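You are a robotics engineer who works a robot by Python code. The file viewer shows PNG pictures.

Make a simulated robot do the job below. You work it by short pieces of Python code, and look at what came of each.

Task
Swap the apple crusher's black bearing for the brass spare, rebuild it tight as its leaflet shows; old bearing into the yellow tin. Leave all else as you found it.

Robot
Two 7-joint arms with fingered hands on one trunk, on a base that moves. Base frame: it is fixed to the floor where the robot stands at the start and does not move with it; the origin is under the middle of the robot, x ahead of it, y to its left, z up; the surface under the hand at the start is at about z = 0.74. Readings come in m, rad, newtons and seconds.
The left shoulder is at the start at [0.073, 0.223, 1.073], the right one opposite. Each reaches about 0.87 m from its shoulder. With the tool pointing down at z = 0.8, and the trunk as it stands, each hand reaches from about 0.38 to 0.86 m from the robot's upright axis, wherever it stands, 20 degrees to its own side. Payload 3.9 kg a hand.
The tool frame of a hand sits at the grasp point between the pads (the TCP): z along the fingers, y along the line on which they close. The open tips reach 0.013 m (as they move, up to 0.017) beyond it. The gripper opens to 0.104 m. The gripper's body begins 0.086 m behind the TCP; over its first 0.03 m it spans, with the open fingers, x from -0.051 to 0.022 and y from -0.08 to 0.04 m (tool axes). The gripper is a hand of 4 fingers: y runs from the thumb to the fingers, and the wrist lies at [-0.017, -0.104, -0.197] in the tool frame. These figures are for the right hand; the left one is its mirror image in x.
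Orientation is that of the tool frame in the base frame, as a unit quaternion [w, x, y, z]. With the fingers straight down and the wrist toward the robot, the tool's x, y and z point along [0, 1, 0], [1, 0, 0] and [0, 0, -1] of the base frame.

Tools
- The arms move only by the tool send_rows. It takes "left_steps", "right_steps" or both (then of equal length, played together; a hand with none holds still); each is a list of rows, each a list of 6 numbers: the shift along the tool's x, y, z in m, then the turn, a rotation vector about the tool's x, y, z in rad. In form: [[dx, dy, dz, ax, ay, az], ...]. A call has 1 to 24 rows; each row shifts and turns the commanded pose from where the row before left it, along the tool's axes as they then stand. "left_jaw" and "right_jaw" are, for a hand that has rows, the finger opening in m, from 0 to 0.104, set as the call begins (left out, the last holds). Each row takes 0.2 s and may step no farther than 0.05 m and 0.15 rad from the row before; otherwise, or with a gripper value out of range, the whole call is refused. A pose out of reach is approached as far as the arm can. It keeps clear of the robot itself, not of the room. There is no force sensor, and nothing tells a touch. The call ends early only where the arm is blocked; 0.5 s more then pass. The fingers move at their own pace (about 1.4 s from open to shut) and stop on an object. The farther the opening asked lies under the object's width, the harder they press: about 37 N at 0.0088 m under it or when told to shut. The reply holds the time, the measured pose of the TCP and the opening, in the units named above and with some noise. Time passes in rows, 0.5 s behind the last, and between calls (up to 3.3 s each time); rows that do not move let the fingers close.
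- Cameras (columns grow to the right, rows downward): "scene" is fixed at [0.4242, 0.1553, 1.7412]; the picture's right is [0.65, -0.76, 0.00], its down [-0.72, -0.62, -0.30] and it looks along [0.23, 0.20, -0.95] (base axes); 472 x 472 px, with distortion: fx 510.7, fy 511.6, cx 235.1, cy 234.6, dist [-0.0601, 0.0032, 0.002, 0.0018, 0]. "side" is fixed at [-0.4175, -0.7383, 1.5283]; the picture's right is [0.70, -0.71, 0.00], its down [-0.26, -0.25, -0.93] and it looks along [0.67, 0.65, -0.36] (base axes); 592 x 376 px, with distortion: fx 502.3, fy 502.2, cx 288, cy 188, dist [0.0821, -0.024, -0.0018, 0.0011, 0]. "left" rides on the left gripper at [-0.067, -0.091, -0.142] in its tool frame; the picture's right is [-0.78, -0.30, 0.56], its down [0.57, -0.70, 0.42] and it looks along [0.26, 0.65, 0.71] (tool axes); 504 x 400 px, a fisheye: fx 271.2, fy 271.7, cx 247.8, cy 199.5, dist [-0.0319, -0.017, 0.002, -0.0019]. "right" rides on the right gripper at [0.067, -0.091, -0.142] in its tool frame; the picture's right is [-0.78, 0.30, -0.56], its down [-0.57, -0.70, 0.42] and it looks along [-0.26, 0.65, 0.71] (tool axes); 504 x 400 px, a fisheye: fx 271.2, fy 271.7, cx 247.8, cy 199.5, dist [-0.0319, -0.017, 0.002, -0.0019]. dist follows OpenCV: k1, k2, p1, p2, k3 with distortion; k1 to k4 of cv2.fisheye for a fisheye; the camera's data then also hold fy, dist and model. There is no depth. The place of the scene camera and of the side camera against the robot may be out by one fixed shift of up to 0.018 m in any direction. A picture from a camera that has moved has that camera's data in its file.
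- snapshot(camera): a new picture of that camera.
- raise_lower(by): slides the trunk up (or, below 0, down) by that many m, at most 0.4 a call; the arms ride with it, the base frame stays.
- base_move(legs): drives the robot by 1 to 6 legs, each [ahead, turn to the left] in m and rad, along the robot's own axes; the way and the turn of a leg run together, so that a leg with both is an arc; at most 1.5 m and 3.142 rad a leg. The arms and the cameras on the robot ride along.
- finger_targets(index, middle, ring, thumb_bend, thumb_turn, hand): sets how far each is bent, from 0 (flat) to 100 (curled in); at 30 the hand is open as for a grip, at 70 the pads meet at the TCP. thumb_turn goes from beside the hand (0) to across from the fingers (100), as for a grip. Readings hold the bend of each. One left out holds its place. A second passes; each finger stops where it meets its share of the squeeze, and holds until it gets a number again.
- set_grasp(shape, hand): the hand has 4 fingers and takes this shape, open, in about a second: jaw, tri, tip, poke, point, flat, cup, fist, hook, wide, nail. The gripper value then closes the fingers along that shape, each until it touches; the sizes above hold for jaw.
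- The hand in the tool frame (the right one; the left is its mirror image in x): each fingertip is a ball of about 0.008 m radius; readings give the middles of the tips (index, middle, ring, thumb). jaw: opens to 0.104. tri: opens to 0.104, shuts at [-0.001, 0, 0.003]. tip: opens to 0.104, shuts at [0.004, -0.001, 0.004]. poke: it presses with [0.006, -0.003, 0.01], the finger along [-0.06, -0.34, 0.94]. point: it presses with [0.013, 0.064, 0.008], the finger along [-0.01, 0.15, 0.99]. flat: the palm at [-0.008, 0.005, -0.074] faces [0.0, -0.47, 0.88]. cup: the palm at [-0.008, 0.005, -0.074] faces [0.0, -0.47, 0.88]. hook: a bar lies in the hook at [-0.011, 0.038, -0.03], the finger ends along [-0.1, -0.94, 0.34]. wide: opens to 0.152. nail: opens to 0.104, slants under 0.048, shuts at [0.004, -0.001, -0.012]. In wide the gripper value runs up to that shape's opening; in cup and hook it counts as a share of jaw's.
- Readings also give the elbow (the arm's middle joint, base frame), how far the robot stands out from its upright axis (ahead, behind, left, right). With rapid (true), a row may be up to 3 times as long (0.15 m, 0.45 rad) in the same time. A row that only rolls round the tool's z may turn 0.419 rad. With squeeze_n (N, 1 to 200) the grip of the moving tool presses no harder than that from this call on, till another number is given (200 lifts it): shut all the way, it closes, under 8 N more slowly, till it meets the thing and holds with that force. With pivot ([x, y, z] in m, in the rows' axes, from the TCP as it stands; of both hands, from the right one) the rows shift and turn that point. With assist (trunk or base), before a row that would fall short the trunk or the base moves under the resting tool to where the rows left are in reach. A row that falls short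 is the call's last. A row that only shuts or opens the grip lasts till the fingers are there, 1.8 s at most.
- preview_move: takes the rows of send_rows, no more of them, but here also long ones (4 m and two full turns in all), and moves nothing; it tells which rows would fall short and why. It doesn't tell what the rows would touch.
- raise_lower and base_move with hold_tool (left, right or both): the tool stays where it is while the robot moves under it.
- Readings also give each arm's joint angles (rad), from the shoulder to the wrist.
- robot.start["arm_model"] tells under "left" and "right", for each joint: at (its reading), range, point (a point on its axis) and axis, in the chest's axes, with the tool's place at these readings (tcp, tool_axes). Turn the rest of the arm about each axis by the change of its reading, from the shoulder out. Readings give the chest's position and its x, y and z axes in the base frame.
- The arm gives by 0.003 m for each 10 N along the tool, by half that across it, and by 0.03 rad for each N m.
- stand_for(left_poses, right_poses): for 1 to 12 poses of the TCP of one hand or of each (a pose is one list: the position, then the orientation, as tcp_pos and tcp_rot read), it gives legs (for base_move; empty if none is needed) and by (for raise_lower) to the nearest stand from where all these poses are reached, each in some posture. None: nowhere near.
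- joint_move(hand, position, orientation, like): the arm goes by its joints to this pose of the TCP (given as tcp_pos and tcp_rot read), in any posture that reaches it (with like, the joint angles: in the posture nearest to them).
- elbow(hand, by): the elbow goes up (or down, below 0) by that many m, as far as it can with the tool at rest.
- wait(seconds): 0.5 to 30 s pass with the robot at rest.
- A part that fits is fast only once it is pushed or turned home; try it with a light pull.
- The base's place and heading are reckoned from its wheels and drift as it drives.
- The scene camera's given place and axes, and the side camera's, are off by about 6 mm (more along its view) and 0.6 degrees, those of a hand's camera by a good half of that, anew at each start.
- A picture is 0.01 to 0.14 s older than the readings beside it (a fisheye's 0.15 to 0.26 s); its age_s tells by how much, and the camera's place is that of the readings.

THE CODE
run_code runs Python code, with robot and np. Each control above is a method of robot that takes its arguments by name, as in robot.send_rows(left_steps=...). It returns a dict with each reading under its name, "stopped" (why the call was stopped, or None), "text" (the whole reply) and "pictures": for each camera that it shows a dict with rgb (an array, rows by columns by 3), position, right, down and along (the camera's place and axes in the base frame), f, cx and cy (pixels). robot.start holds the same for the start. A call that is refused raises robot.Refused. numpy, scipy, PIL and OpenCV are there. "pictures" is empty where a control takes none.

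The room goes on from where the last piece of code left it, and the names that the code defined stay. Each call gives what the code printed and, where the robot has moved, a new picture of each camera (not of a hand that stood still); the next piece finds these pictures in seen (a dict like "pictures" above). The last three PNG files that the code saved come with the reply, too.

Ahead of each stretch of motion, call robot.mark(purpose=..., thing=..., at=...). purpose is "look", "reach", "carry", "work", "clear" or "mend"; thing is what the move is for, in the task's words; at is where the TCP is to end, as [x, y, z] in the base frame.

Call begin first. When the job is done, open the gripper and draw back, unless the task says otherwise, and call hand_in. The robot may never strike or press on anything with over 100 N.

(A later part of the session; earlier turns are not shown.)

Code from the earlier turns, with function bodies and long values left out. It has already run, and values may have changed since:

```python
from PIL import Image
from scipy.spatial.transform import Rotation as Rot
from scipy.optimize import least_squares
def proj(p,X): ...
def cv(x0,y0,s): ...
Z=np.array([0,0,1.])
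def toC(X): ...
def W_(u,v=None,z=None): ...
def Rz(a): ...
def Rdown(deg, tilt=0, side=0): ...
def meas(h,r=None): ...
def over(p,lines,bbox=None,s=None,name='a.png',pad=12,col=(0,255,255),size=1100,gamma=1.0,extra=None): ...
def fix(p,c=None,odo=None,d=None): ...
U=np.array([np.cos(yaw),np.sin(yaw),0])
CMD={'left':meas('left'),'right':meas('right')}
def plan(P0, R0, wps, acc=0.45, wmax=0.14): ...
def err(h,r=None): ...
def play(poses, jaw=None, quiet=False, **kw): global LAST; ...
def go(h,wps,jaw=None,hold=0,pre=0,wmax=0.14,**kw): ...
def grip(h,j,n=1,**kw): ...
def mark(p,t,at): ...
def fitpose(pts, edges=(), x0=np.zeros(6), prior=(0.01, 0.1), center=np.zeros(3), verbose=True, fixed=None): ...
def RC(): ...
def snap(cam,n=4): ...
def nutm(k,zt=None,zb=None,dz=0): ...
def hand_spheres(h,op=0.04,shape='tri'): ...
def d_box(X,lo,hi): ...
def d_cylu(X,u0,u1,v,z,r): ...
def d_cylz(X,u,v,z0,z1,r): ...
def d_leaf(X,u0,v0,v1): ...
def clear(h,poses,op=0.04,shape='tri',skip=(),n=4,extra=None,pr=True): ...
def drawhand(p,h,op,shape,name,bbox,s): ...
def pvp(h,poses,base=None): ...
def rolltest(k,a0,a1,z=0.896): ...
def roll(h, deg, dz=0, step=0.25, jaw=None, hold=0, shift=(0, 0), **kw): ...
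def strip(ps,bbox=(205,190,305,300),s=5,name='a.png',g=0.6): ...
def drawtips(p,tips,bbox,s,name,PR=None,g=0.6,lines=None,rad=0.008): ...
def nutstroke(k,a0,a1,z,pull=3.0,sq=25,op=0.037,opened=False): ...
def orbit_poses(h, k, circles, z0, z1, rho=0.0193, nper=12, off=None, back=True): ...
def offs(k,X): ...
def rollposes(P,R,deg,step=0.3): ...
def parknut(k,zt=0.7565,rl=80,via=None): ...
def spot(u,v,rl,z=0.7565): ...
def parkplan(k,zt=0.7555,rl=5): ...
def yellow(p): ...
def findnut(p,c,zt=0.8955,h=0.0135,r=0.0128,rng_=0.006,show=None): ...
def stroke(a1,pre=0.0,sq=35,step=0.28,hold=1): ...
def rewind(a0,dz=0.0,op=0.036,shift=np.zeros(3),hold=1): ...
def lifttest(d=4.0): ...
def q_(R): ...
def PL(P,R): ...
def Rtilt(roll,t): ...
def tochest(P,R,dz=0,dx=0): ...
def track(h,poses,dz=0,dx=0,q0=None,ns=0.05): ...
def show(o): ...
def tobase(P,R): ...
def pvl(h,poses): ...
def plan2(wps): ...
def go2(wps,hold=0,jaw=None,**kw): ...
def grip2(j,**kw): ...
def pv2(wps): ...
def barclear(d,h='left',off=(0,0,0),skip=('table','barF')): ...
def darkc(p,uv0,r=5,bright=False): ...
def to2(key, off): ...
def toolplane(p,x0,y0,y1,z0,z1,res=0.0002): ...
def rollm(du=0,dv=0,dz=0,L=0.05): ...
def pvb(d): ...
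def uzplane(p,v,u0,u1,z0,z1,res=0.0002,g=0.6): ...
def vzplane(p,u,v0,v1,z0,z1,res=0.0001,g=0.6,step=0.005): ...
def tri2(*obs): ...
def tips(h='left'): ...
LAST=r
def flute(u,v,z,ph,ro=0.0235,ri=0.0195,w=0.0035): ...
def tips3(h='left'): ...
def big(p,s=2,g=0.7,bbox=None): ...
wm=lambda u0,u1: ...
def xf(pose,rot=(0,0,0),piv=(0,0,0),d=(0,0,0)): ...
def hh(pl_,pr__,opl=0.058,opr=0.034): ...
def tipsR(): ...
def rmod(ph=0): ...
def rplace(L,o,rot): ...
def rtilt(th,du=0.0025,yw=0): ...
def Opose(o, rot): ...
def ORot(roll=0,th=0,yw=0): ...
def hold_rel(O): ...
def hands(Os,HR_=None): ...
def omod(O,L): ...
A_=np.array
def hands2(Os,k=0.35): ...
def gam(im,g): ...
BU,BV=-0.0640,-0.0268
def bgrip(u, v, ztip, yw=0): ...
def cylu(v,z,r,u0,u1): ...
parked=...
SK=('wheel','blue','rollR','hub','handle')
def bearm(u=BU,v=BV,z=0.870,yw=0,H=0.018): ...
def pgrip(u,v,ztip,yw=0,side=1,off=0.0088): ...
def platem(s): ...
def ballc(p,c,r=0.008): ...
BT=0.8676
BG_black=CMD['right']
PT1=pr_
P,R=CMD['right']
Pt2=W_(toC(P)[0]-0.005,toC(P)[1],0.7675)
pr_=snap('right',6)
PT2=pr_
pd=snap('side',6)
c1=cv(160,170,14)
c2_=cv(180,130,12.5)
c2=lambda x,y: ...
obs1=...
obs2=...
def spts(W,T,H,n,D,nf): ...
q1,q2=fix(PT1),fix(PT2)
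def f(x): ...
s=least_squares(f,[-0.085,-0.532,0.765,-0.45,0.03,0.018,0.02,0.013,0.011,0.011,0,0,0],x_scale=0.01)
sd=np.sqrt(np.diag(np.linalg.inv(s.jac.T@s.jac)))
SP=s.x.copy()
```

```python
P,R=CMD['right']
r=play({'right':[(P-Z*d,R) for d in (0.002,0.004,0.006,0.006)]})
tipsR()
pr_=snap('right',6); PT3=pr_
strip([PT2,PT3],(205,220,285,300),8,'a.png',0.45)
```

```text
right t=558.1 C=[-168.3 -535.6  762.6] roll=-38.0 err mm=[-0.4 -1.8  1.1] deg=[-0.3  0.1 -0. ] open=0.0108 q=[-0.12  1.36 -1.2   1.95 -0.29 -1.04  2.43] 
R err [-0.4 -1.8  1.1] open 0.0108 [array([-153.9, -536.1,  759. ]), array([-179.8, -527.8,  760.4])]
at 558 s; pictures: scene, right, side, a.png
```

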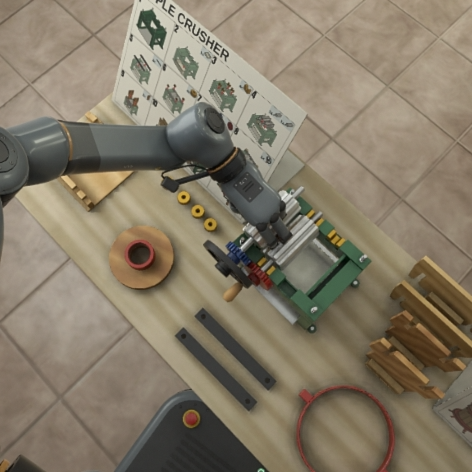

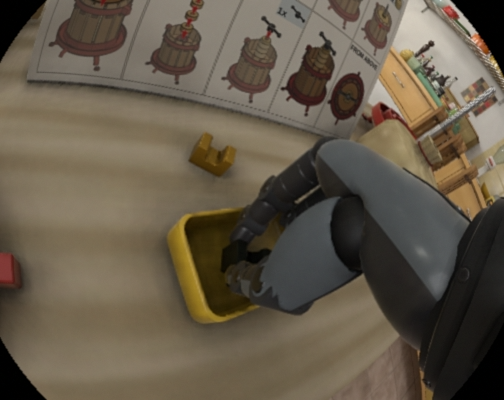

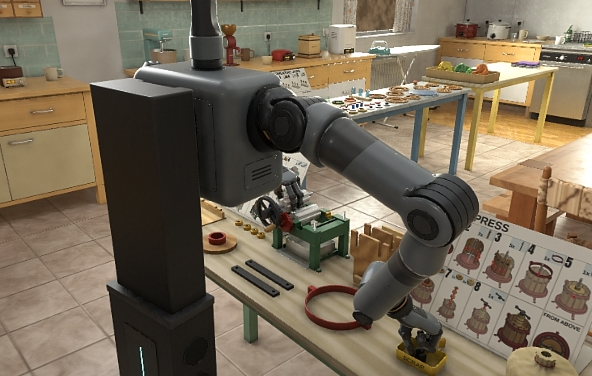

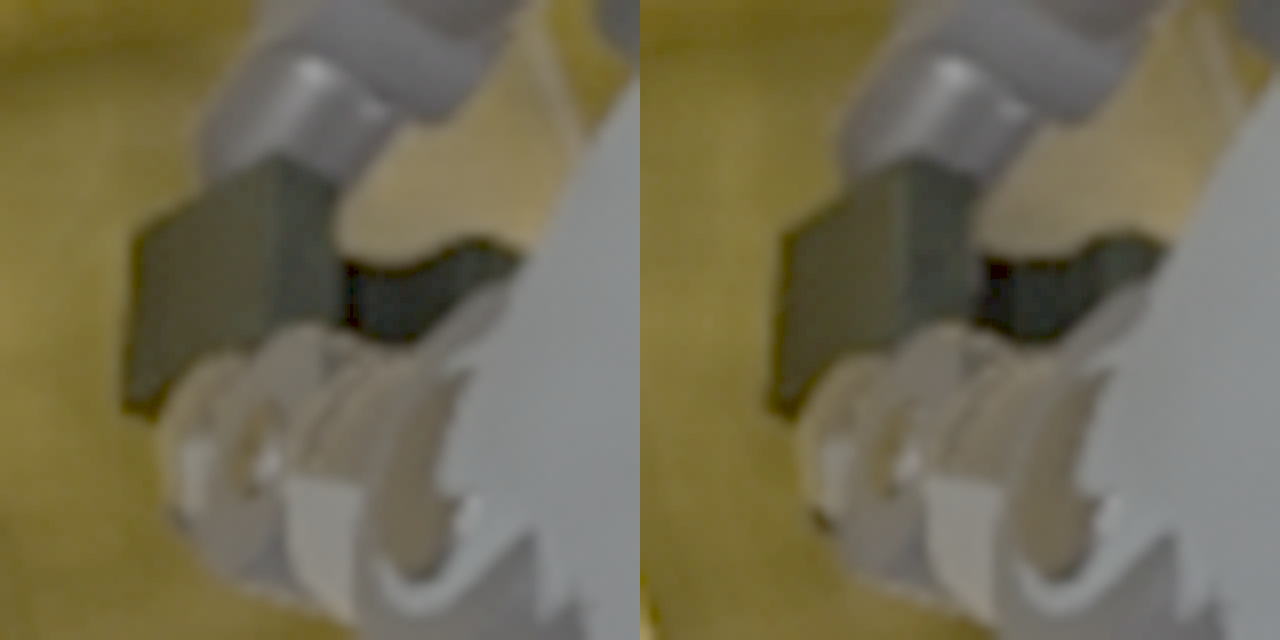

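```python
c3=cv(205,220,8); W,T_b,H=0.030,0.018,0.020; nn=0.0148
pts=[(PT3,c3(260,158),A_([T_b/2,W/2,0])),(PT3,c3(141,237),A_([T_b/2,W/2,-H])),(PT3,c3(130,417),A_([-T_b/2,W/2,-H])),(PT3,c3(337,185),A_([T_b/2,nn/2,0])),(PT3,c3(475,233),A_([T_b/2,-nn/2,0]))]
ed=[(PT3,c3(260,320),A_([T_b/2,W/2,0]),A_([-T_b/2,W/2,0]))]
P,R=meas('right'); Tt=[toC(P+R@np.array(LAST['right_fingertips'][i])) for i in (0,3)]; mid=np.mean(Tt,0)
for zt in (0.762,0.765):
    o,Q=fitpose(pts,ed,x0=A_([0,0,0,0,0,-0.45]),center=A_([mid[0]-0.004,mid[1]-0.009,zt]),prior=(A_([0.01,0.01,1e-4]),A_([0.02,0.02,0.3])))
    print([(Q.T@(t-o)*1000).round(1) for t in Tt])
o,Q=fitpose(pts,ed,x0=A_([0,0,0,0,0,-0.45]),center=A_([mid[0]-0.004,mid[1]-0.009,0.763]),prior=(A_([0.01,0.01,0.01]),A_([0.03,0.03,0.3])))
print([(Q.T@(t-o)*1000).round(1) for t in Tt])
def f2(x,z):
    y=SP.copy(); y[[0,1,3]]=x[:3]; y[2]=z; y[10:]=x[3:6]; y[4:10]*=x[6]; return f(y)
for z in (0.758,0.760,0.762,0.764):
    s=least_squares(f2,[*SP[[0,1,3]],0,0,0,1],args=(z,),x_scale=0.01); print(z,(s.x[:2]*1000).round(1),np.degrees(s.x[2]).round(1),s.x[6].round(3),round(s.cost,1))
```

```text
pos [-169.5 -545.   762. ] rot deg [  1.12   1.11 -20.33] sd [0.2 0.2 0.1] [0.7 0.8 0.8] res [ 0.4  0.3  0.2 -0.4 -0.3  0.7  0.2 -0.   0.2 -0.5  0.7]
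[array([11.6, 13.6, -3. ]), array([-15.5,  12.5,  -2.2])]
pos [-170.2 -542.8  765. ] rot deg [  0.89   0.84 -20.14] sd [0.2 0.2 0.1] [0.7 0.8 0.8] res [ 0.4  0.1 -0.1 -0.5 -0.6  1.1  0.4 -0.2  0.8 -0.6  0.7]
[array([13.1, 11.8, -5.9]), array([-14. ,  10.8,  -5. ])]
pos [-169.  -546.5  759.9] rot deg [  1.65   1.85 -20.72] sd [0.4 1.  1.4] [0.8 1.  0.9] res [ 0.5  0.3  0.3 -0.2 -0.2  0.4  0.1 -0.  -0.2 -0.4  0.5]
[array([10.4, 15. , -0.8]), array([-16.7,  13.7,  -0.4])]
0.758 [ -79. -538.] -26.7 1.001 25.9
0.76 [ -80.6 -536.5] -26.7 0.989 26.0
0.762 [ -82.1 -535.1] -26.7 0.976 26.6
0.764 [ -83.7 -533.7] -26.7 0.964 27.6
at 558 s; pictures: none, as the robot has not moved
```

```python
def pgrip2(u,v,ztop,yw,off=0.0118,dep=0.0055):
    R=Rdown(yw-18); mid=np.array([0.0038,-0.0011,0.0029]); Q=Rz(np.radians(yw))
    return W_(np.array([u,v,ztop])+Q@np.array([-0.0008,off,-dep]))-R@mid,R
SG=pgrip2(-0.0821,-0.5351,0.762,-26.7); print(toC(SG[0]))
P,R=CMD['right']
mark('clear','black bearing',P+Z*0.04)
r=grip('right',0.027)
ps_=plan(P,R,[(P+Z*0.045,None,0.09,0.02),(SG[0]+Z*0.045,SG[1],0.15,0.02),(SG[0]+Z*0.018,SG[1],0.06)])
clear('right',ps_,0.03,skip=SK)
mark('reach','brass spare bearing',SG[0])
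r=play({'right':ps_+ps_[-1:]})
tipsR()
pr_=snap('right',6); PT4=pr_; pd=snap('side',6)
def bearm(u=BU,v=BV,z=0.8676,yw=0,H=0.0196,s=0.98):
    pr=np.array([(-15,-20),(-15,0),(-7.4,0),(-7.2,-8),(-5,-10.8),(5,-10.8),(7.2,-8),(7.4,0),(15,0),(15,-20),(-15,-20)])/1000*s
    L=[np.c_[np.full(len(pr),t*s),pr] for t in (-0.009,0.009)]+[np.array([[-0.009*s,*p],[0.009*s,*p]]) for p in pr[[0,1,2,7,8,9]]]
    Q=yw if np.ndim(yw) else Rz(np.radians(yw)); return [l@Q.T+[u,v,z] for l in L]
_=over(pr_,bearm(-0.0821,-0.5351,0.762,-26.7),name='a.png',gamma=0.55,pad=40)
Image.fromarray(big(pd,8,0.7,(370,270,490,376))).save('b.png')
```

```text
[-0.0794 -0.5277  0.7594]
right t=559.6 C=[-168.4 -535.1  762.8] roll=-38.0 err mm=[-0.5 -1.3  1.3] deg=[-0.3 -0.  -0. ] open=0.0301 q=[-0.12  1.36 -1.2   1.95 -0.29 -1.04  2.43] 
clear: table 14mm(row 0, z4) | pleaf 43mm(row 7, z4) | rackends 76mm(row 7, z-150) | hoop 118mm(row 7, z-32)
right t=561.8 C=[ -79.1 -528.7  777.4] roll=-44.3 err mm=[ 0.3 -1.  -0. ] deg=[-0.2  0.1  0.4] open=0.0251 q=[ 0.05  1.28 -1.13  1.89 -0.   -1.1   2.27] 
R err [ 0.3 -1.  -0. ] open 0.0251 [array([ -57.8, -537.2,  772.1]), array([ -95.7, -512.4,  774.6])]
a.png right cv(168,207,8)
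at 562 s; pictures: scene, right, side, a.png, b.png
```

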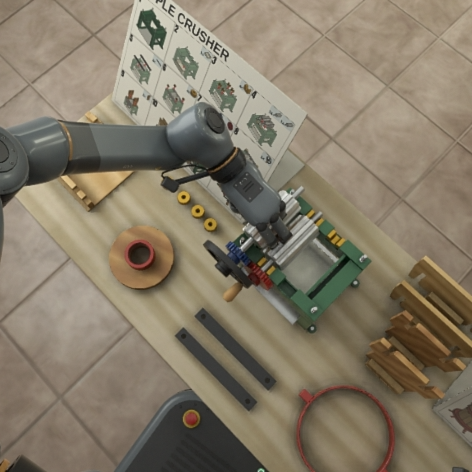

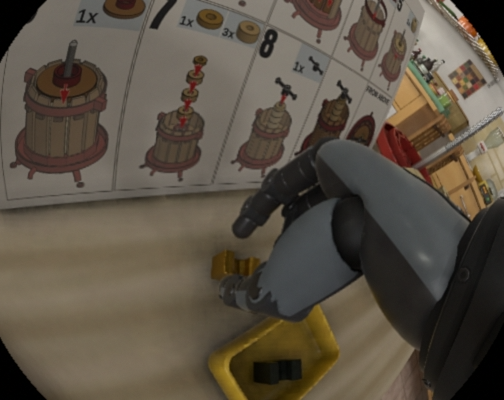

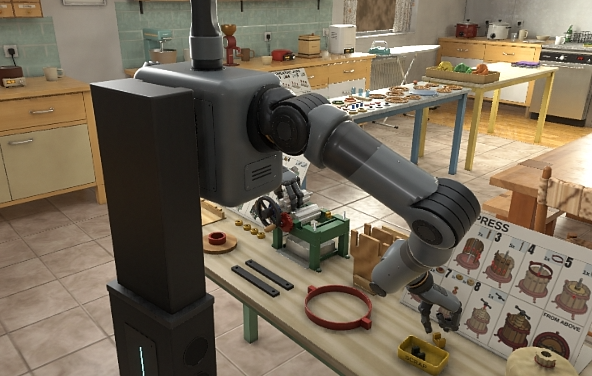

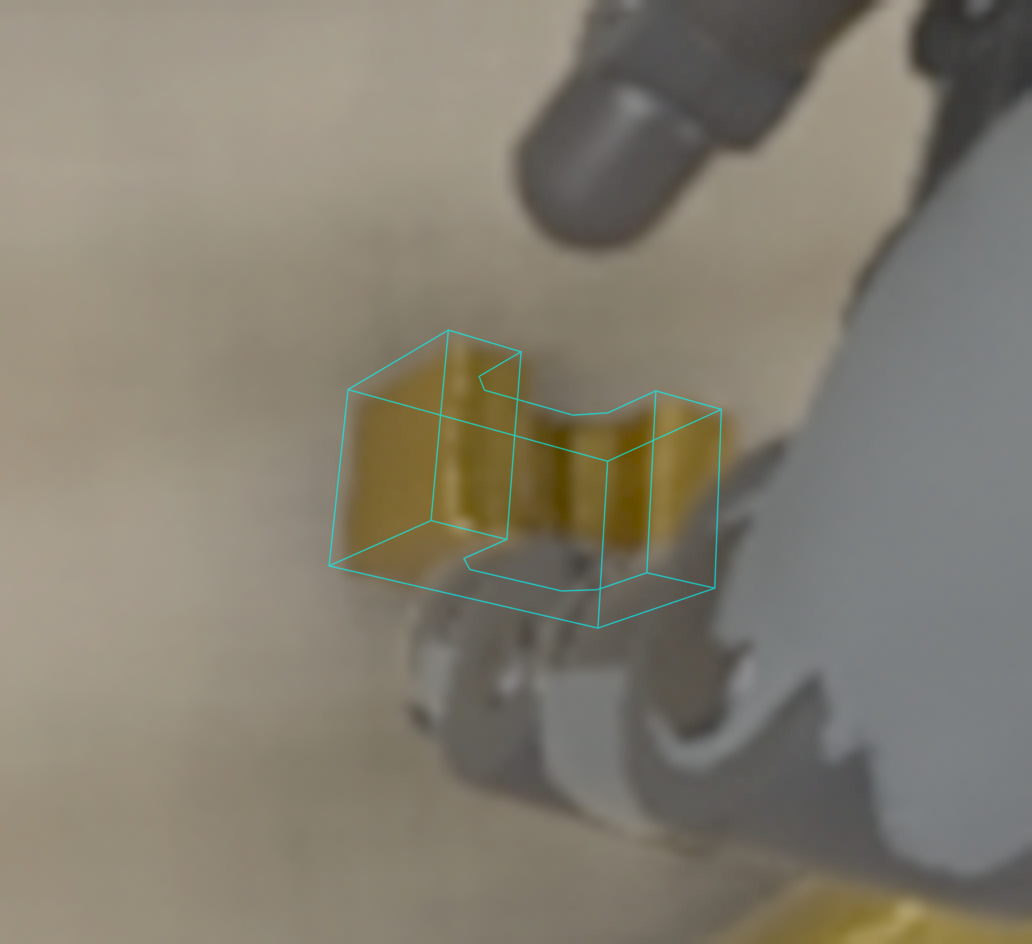

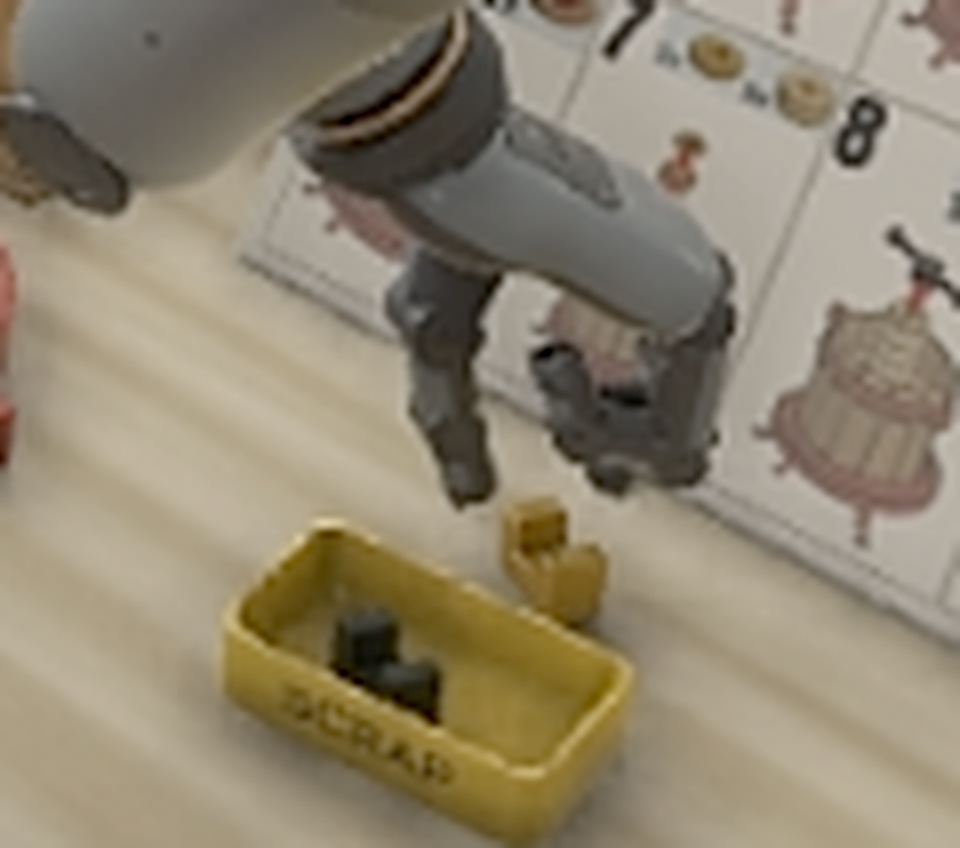

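```python
c4=cv(168,207,8); k=0.98; a_,b_,h_,n_=0.009*k,0.015*k,0.020*k,0.0074*k
pts=[(PT4,c4(459,340),A_([a_,b_,0])),(PT4,c4(356,400),A_([a_,b_,-h_])),(PT4,c4(340,568),A_([-a_,b_,-h_])),(PT4,c4(446,527),A_([-a_,b_,0])),(PT4,c4(531,359),A_([a_,n_,0])),(PT4,c4(667,400),A_([a_,-n_,0])),(PT4,c4(733,416),A_([a_,-b_,0]))]
o,Q=fitpose(pts,x0=A_([0,0,0,0,0,-0.46]),center=A_([-0.0821,-0.5351,0.762]),prior=(A_([0.01,0.01,0.0007]),A_([1e-3,1e-3,0.3])))
yw=np.degrees(np.arctan2(Q[1,0],Q[0,0])); e=err('right')[0]/1000
SG=pgrip2(o[0]-0.5*e[0],o[1]-0.5*e[1],o[2],(yw-26.7)/2); print(toC(SG[0]))
r=go('right',[(*SG,0.04)],hold=1)
tipsR()
r=grip('right',0.0,squeeze_n=20)
tipsR()
pr_=snap('right',6); PT5=pr_
strip([PT3,PT5],(205,220,285,300),8,'a.png',0.45)
```

```text
pos [ -83.1 -536.1  761.9] rot deg [  0.     0.   -26.72] sd [0.1 0.4 0.6] [0.1 0.1 0.5] res [ 0.1 -0.2  0.4 -0.4  0.   0.6 -0.4  0.1  0.2  0.1 -0.1 -0.2 -0.2  0.1]
[-0.0805 -0.5282  0.7593]
right t=563.1 C=[ -80.4 -528.7  759.7] roll=-44.7 err mm=[ 0.1 -0.5  0.4] deg=[-0.3  0.   0. ] open=0.0250 q=[ 0.05  1.23 -1.14  1.82 -0.03 -1.09  2.28] 
R err [ 0.1 -0.5  0.4] open 0.025 [array([ -59.2, -537.4,  754.4]), array([ -96.9, -512.3,  756.8])]
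right t=564.4 C=[ -80.5 -528.8  759.6] roll=-44.7 err mm=[-0.  -0.6  0.3] deg=[-0.3  0.   0. ] open=0.0087 q=[ 0.05  1.23 -1.14  1.82 -0.03 -1.09  2.28] 
R err [-0.  -0.6  0.3] open 0.0087 [array([ -67.1, -531.1,  754.8]), array([ -91.8, -520.7,  757.4])]
at 564 s; pictures: scene, right, side, a.png
```

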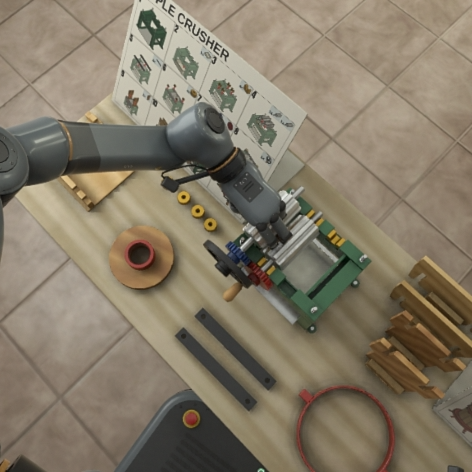

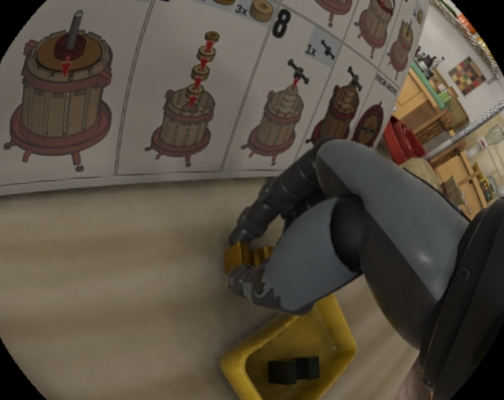

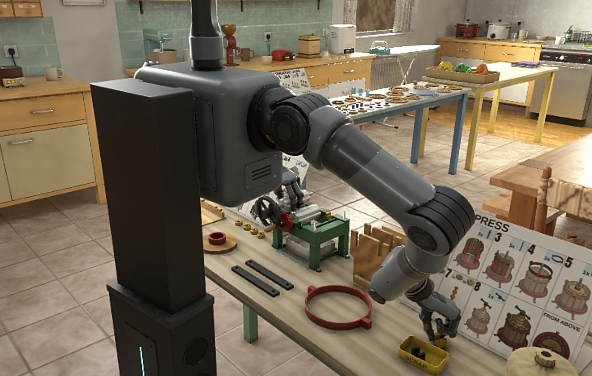

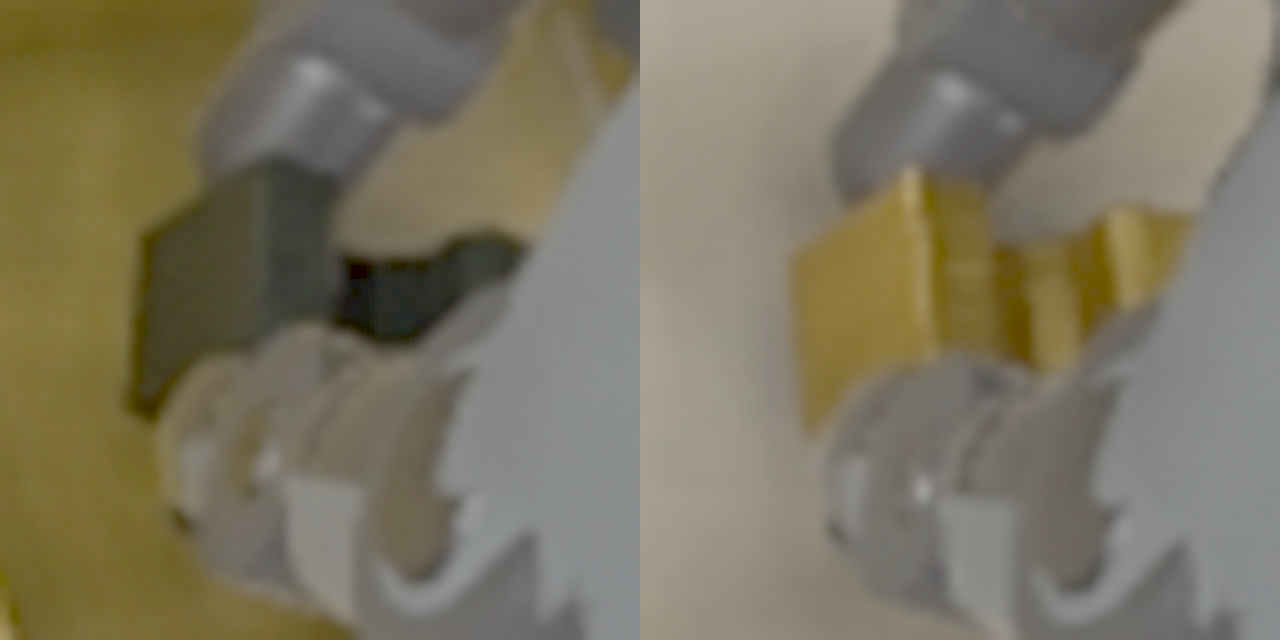

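```python
pts=[(PT5,c3(270,167),A_([a_,b_,0])),(PT5,c3(149,255),A_([a_,b_,-h_])),(PT5,c3(168,442),A_([-a_,b_,-h_])),(PT5,c3(349,178),A_([a_,n_,0])),(PT5,c3(468,206),A_([a_,-n_,0]))]
ed=[(PT5,c3(290,355),A_([a_,b_,0]),A_([-a_,b_,0])),(PT5,c3(370,355),A_([a_,n_,0]),A_([-a_,n_,0])),(PT5,c3(482,300),A_([a_,-n_,0]),A_([-a_,-n_,0]))]
o,Q=fitpose(pts,ed,x0=A_([0,0,0,0,0,-0.3]),center=A_([-0.0831,-0.5361,0.762]),prior=(A_([0.01,0.01,0.0007]),A_([0.03,0.03,0.3])))
P,R=meas('right'); Tt=[toC(P+R@np.array(LAST['right_fingertips'][i])) for i in (0,3)]
print([(Q.T@(t-o)*1000).round(1) for t in Tt], LAST['right_fingertips'])
pd=snap('side',8)
_=over(PT5,bearm(*o,Q),name='a.png',gamma=0.55,pad=25); _=over(pd,bearm(*o,Q),name='b.png',gamma=0.55,pad=18)
```

```text
pos [ -82.5 -539.1  760.9] rot deg [  3.13   3.76 -18.21] sd [0.2 0.5 0.6] [0.7 0.9 0.8] res [-0.   0.3 -0.5 -0.3 -0.5  0.  -0.8  0.4  1.  -0.4 -0.3  0.4 -1.1]
[array([12.6, 12.1, -5.7]), array([-14.3,  14.3,  -5.2])] [[0.0078, 0.0112, 0.0048], [-0.0111, -0.0043, -0.0503], [-0.0296, -0.0071, -0.0583], [-0.0022, -0.0137, 0.0022]]
a.png right cv(197,215,10)
b.png side cv(414,316,21)
at 564 s; pictures: a.png, b.png
```

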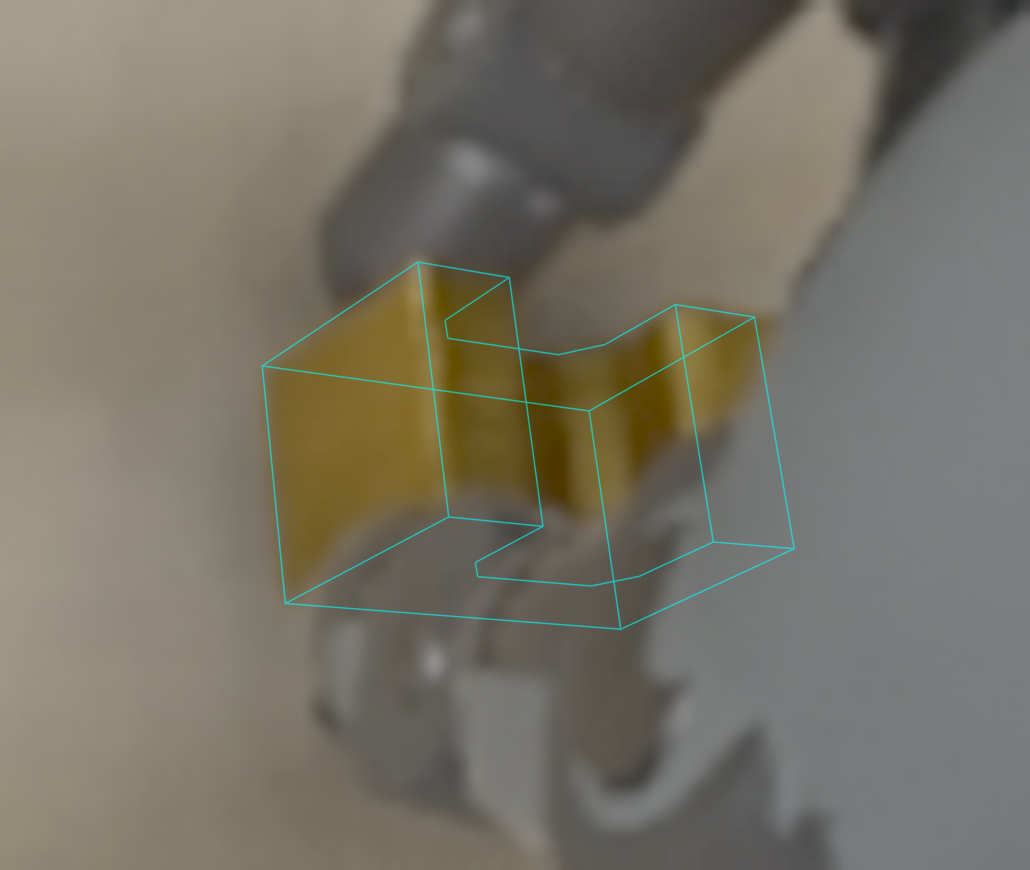

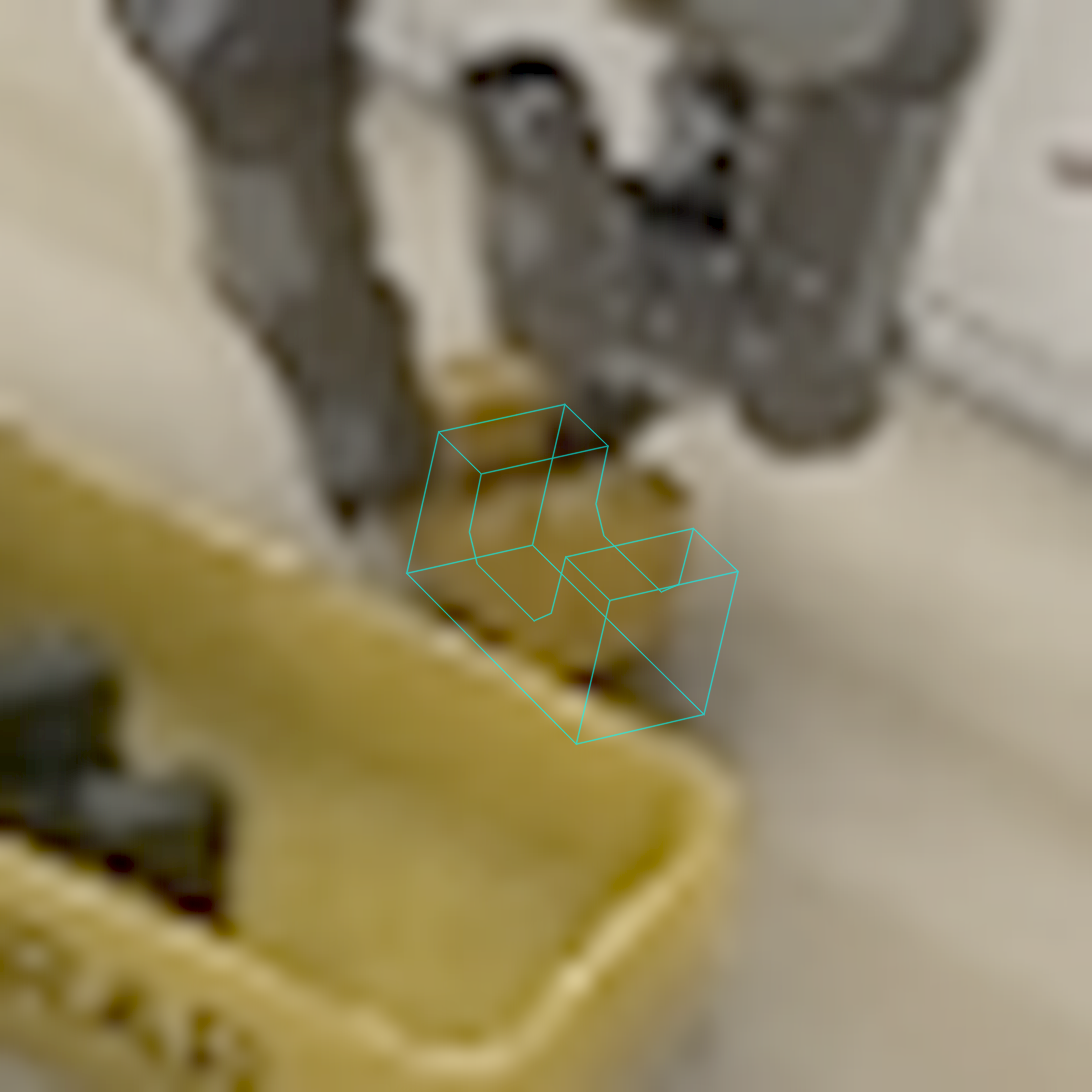

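```python
mark('mend','brass spare bearing',CMD['right'][0])
r=grip('right',0.021,n=1)
tipsR()
pr_=snap('right',8); PT6=pr_
_=over(PT6,bearm(*o,Q),name='a.png',gamma=0.55,bbox=(205,220,285,300),s=12)
```

```text
right t=565.8 C=[ -80.4 -528.7  759.8] roll=-44.7 err mm=[ 0.1 -0.5  0.5] deg=[-0.3  0.   0. ] open=0.0235 q=[ 0.05  1.23 -1.14  1.82 -0.03 -1.09  2.28] 
R err [ 0.1 -0.5  0.5] open 0.0235 [array([ -62.2, -535.6,  755.4]), array([ -94.5, -516.2,  756.2])]
a.png right cv(205,220,12)
at 566 s; pictures: scene, right, side, a.png
```

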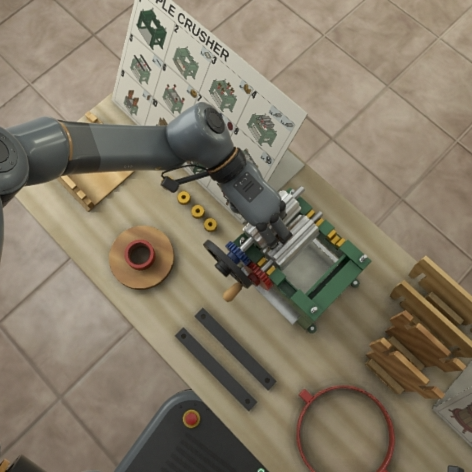

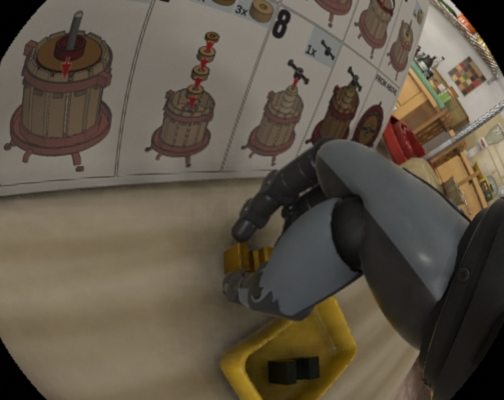

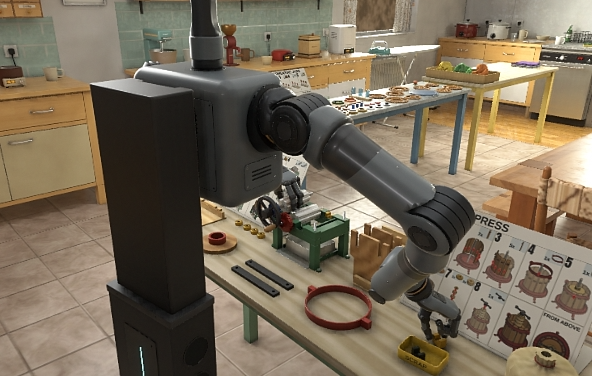

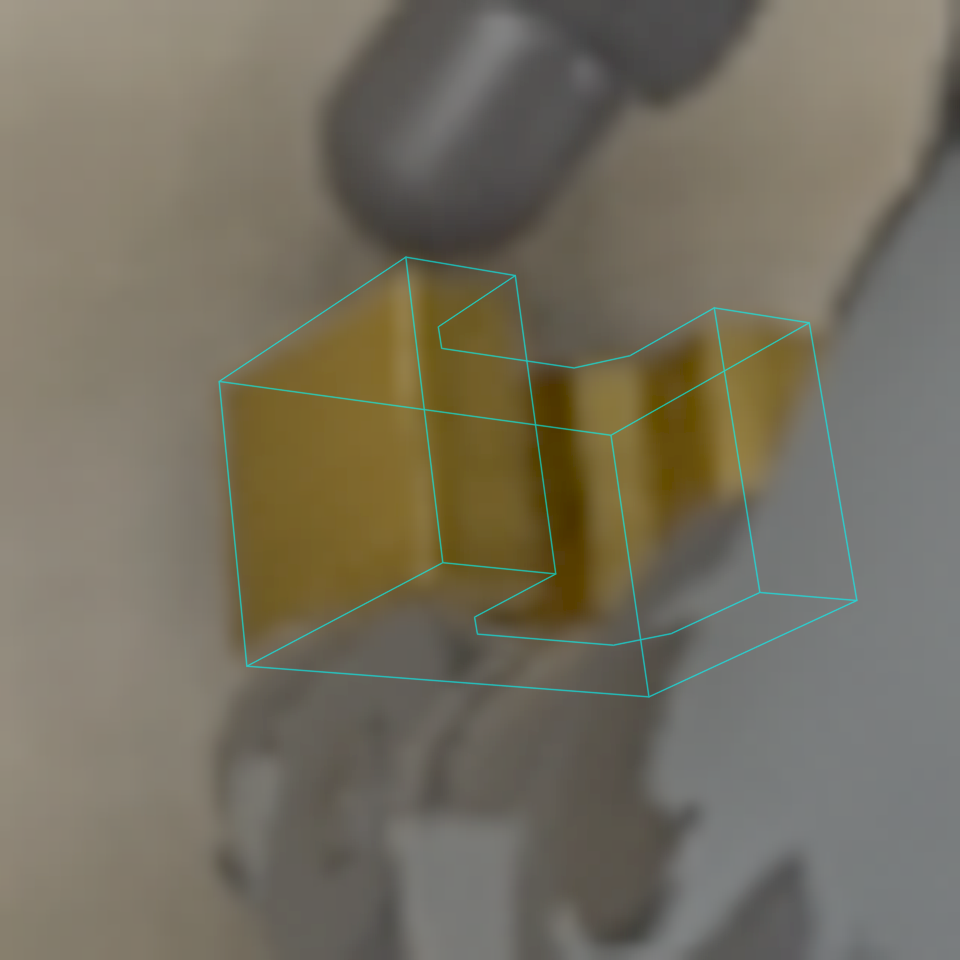

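```python
c6=cv(205,220,12)
pts=[(PT6,c6(400,266),A_([a_,b_,0])),(PT6,c6(219,387),A_([a_,b_,-h_])),(PT6,c6(231,665),A_([-a_,b_,-h_])),(PT6,c6(420,572),A_([-a_,b_,0])),(PT6,c6(508,285),A_([a_,n_,0])),(PT6,c6(535,590),A_([-a_,n_,0])),(PT6,c6(705,318),A_([a_,-n_,0])),(PT6,c6(825,337),A_([a_,-b_,0]))]
o,Q=fitpose(pts,x0=A_([0,0,0,0,0,-0.36]),center=A_([-0.0831,-0.5375,0.762]),prior=(A_([0.01,0.01,0.0005]),A_([1e-3,1e-3,0.3])))
P,R=meas('right'); Tt=[toC(P+R@np.array(LAST['right_fingertips'][i])) for i in (0,3)]
print([(Q.T@(t-o)*1000).round(1) for t in Tt])
touch=[np.array([0.0078,0.0135,0.0042]),np.array([-0.0005,-0.0155,0.003])]
def tpred(pose): return [(Q.T@(toC(pose[0]+pose[1]@t)-o)*1000).round(1) for t in touch]
print('now',tpred((P,R)))
yw=np.degrees(np.arctan2(Q[1,0],Q[0,0])); Rn=Rdown(yw-19)
Pn=W_(o+Q@np.array([0,0.0092,-0.005]))-Rn@np.mean(touch,0); print(tpred((Pn,Rn)),toC(Pn),toC(P))
```

```text
pos [ -83.3 -537.5  761.7] rot deg [  0.01   0.02 -19.02] sd [0.1 0.4 0.4] [0.1 0.1 0.4] res [-0.3  0.2  0.1 -1.3  0.1 -0.2 -0.4  0.9  0.2  0.1 -0.1  0.4  1.1  0.  -0.6 -0.3]
[array([19.4,  8.6, -6.3]), array([-17.5,  16.5,  -5.5])]
now [array([15.4, 10.4, -6.1]), array([-14.3,  15.5,  -5. ])]
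[array([15.1,  8.4, -5.6]), array([-15.1,  10. ,  -4.4])] [-0.0818 -0.5322  0.7603] [-0.0804 -0.5287  0.7598]
at 566 s; pictures: none, as the robot has not moved
```

```python
Rn=Rdown(yw-16.5); Pn=W_(o+Q@np.array([0,0.0094,-0.005]))-Rn@np.mean(touch,0); print(tpred((Pn,Rn)))
e=meas('right')[0]-CMD['right'][0]
r=go('right',[(Pn-0.6*e,Rn,0.02)],wmax=0.07,hold=1)
print(tpred(meas('right')))
r=grip('right',0.0,squeeze_n=14)
tipsR()
pr_=snap('right',8); PT7=pr_
_=over(PT7,bearm(*o,Q),name='a.png',gamma=0.55,bbox=(205,220,285,300),s=12)
```

```text
[array([15.1,  9.3, -5.6]), array([-15.1,   9.5,  -4.4])]
right t=566.8 C=[ -81.2 -531.7  760.5] roll=-35.1 err mm=[0.4 0.1 0.5] deg=[-0.2 -0.1  0.4] open=0.0237 q=[ 0.05  1.28 -1.18  1.81 -0.13 -0.95  2.25] 
[array([15.3,  9.8, -5.4]), array([-14.8,   9.9,  -4.3])]
right t=568.1 C=[ -81.2 -531.6  760.3] roll=-35.2 err mm=[0.4 0.2 0.3] deg=[-0.1 -0.2  0.3] open=0.0147 q=[ 0.05  1.28 -1.18  1.81 -0.13 -0.95  2.26] 
R err [0.4 0.2 0.3] open 0.0147 [array([ -67.2, -531.7,  755.8]), array([ -94.1, -525. ,  758. ])]
a.png right cv(205,220,12)
at 568 s; pictures: scene, right, side, a.png
```

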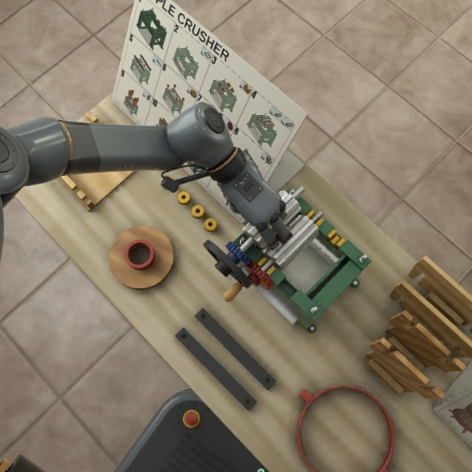

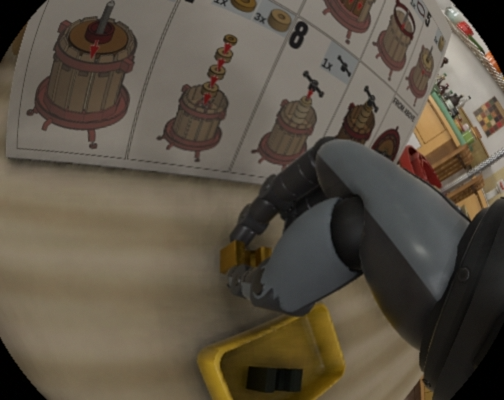

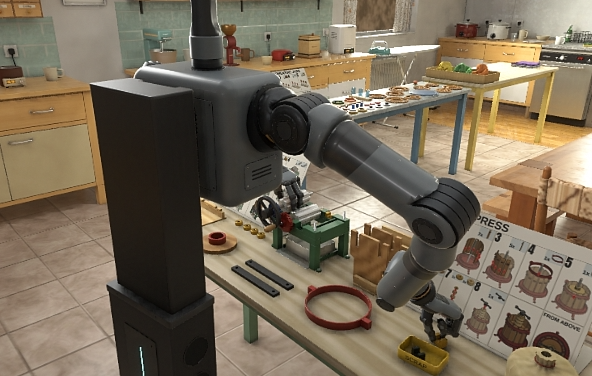

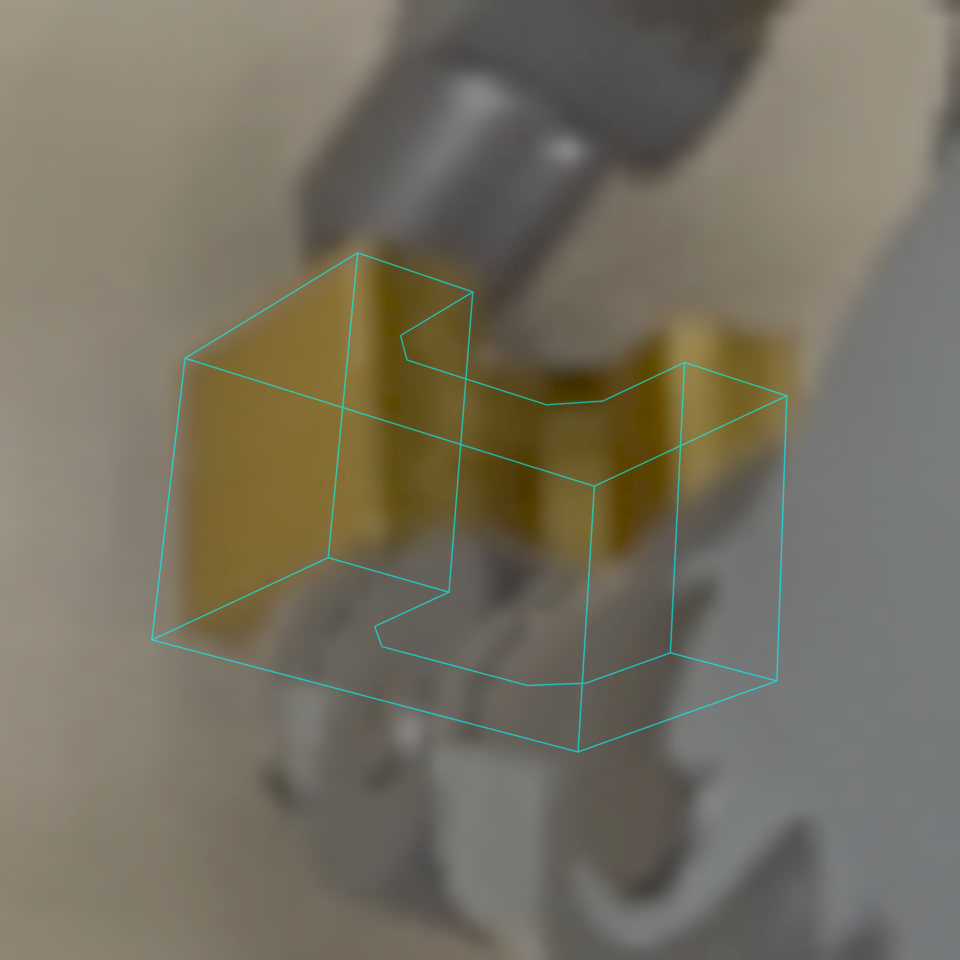

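```python
pts=[(PT7,c6(360,243),A_([a_,b_,0])),(PT7,c6(188,360),A_([a_,b_,-h_])),(PT7,c6(180,637),A_([-a_,b_,-h_])),(PT7,c6(480,268),A_([a_,n_,0])),(PT7,c6(680,312),A_([a_,-n_,0])),(PT7,c6(800,335),A_([a_,-b_,0]))]
ed=[(PT7,c6(372,530),A_([a_,b_,0]),A_([-a_,b_,0])),(PT7,c6(680,490),A_([a_,-n_,0]),A_([-a_,-n_,0]))]
o,Q=fitpose(pts,ed,x0=A_([0,0,0,0,0,-0.25]),center=A_([-0.0831,-0.5385,0.762]),prior=(A_([0.01,0.01,0.0005]),A_([0.02,0.02,0.3])))
P,R=meas('right'); Tt=[toC(P+R@np.array(LAST['right_fingertips'][i])) for i in (0,3)]
print([(Q.T@(t-o)*1000).round(1) for t in Tt])
HS=(R.T@(W_(o)-P),R.T@RC()@Q)
mark('carry','brass spare bearing',BG_black[0])
P,R=CMD['right']
r=go('right',[(P+Z*0.04,None,0.06)],hold=1)
tipsR()
pr_=snap('right',8); PT8=pr_
strip([PT7,PT8],(205,220,285,300),8,'a.png',0.5)
```

```text
pos [ -81.6 -539.   761.9] rot deg [  0.41   0.56 -12.73] sd [0.2 0.4 0.5] [0.6 0.8 0.6] res [ 0.1  0.  -0.2 -0.7  0.4  0.2 -0.4  0.1  0.5  0.3 -1.1  0.1  0.6 -1.3]
[array([12.4, 10.3, -6.1]), array([-15.3,  10.9,  -4.1])]
right t=569.5 C=[ -81.5 -531.7  800.9] roll=-35.2 err mm=[0.1 0.1 0.9] deg=[-0.1 -0.2  0.3] open=0.0139 q=[ 0.03  1.4  -1.13  1.96 -0.07 -0.99  2.23] 
R err [0.1 0.1 0.9] open 0.0139 [array([ -67.5, -531.7,  796.4]), array([ -93.5, -524.3,  798.7])]
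at 570 s; pictures: scene, right, side, a.png
```

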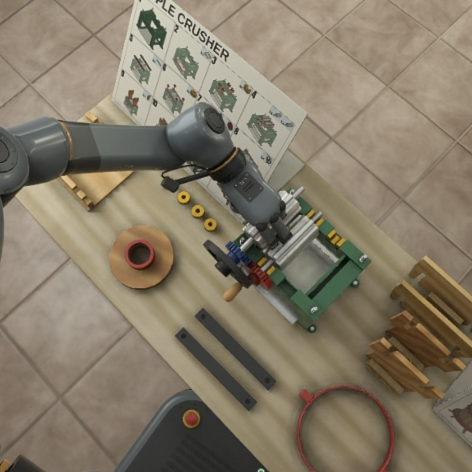

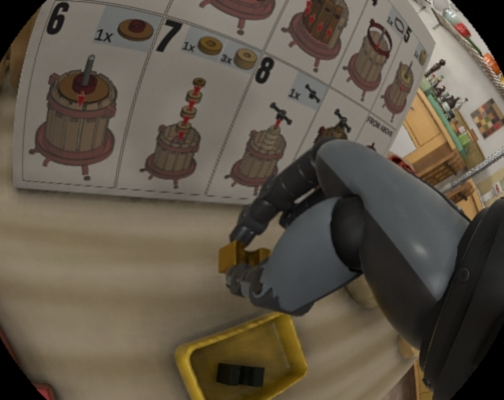

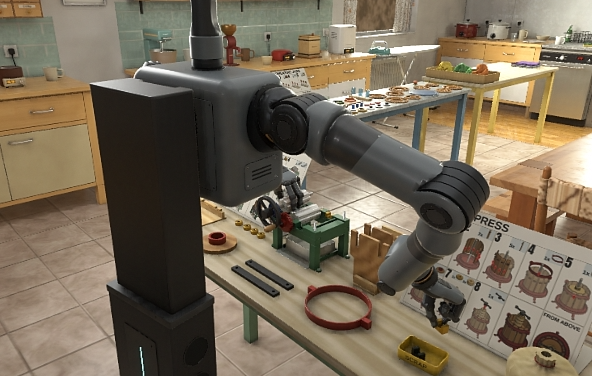

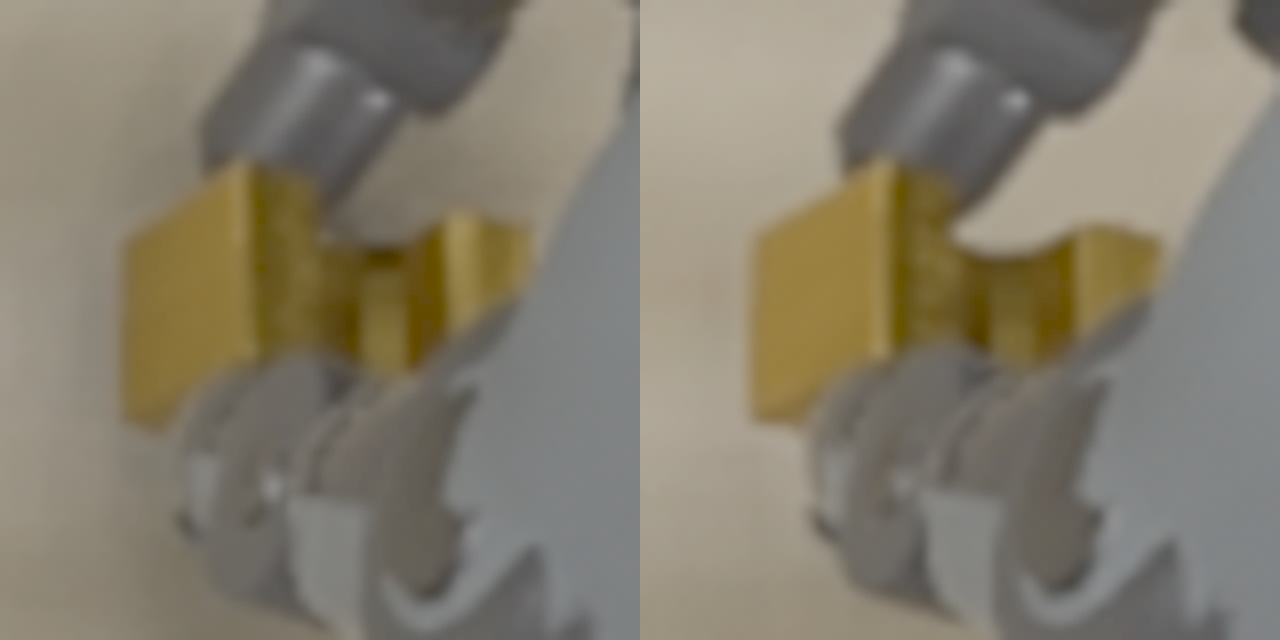

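```python
def fitb(p,P6,edges=(),x0=None,cc=c3,zs=0.001,rs=0.2):
    # P6: farleft top, farleft bottom, nearleft bottom, leftprong farright top, rightprong farleft, rightprong farright ; pose guess from HS
    P,R=p['tcp']; og=toC(P+R@HS[0]); Qg=RC().T@R@HS[1]
    L=[(a_,b_,0),(a_,b_,-h_),(-a_,b_,-h_),(a_,n_,0),(a_,-n_,0),(a_,-b_,0)]
    pts=[(p,cc(*q),A_(l)) for q,l in zip(P6,L) if q is not None]
    return fitpose(pts,edges,x0=np.r_[0,0,0,Rot.from_matrix(Qg).as_rotvec()],center=og,prior=(A_([0.004,0.004,zs]),rs))
o8,Q8=fitb(PT8,[(240,157),(116,237),(110,422),(316,180),(447,222),(522,241)],[(PT8,c3(248,350),A_([a_,b_,0]),A_([-a_,b_,0]))])
P,R=PT8['tcp']; HS=(R.T@(W_(o8)-P),R.T@RC()@Q8)
def forb(u,v,z,rot=(0,0,0)):
    Rb=RC()@Rot.from_rotvec(np.radians(rot)).as_matrix(); R=Rb@HS[1].T; return W_(u,v,z)-R@HS[0],R
Bpre=forb(-0.0638,BV,BT+0.032); Bend=forb(-0.0638,BV,BT); print(toC(Bpre[0]),np.degrees(Rot.from_matrix(RC().T@Bpre[1]@Rdown(0).T@RC()).as_rotvec()))
P,R=CMD['right']
ps_=plan(P,R,[(W_(-0.14,-0.47,0.90),Rdown(-32),0.2,0.06),(W_(-0.145,-0.18,0.95),Rdown(-24),0.23,0.06),(Bpre[0]+Z*0.042-U*0.01,Bpre[1],0.2,0.03),(*Bpre,0.08,0.01)])
clear('right',ps_+[Bend],0.012,skip=SK+('frame',),extra=parked,n=5); print([hh(CMD['left'],b,0.034,0.012)[0] for b in ps_[-3:]+[Bend]])
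_=pvb({'right':ps_+[Bend]})
```

```text
pos [ -82.  -538.5  802.3] rot deg [  3.97   3.03 -15.56] sd [0.3 0.5 0.7] [0.7 1.1 0.7] res [ 0.5 -0.1 -0.  -0.   0.1  0.4  0.2 -0.1  0.6 -0.1 -0.7 -0.1  0.6]
[-0.065  -0.0202  0.8977] [ -2.905   -4.3482 -19.6514]
clear: red -0mm(row 18, z-14) | rollL 8mm(row 18, z4) | pwheel 14mm(row 18, z-52) | pblue 44mm(row 18, z-52) | table 51mm(row 0, z4)
[np.float64(45.4), np.float64(41.3), np.float64(41.0), np.float64(35.8)]
19 rows: every row is in reach
right
at 570 s; pictures: scene, side
```

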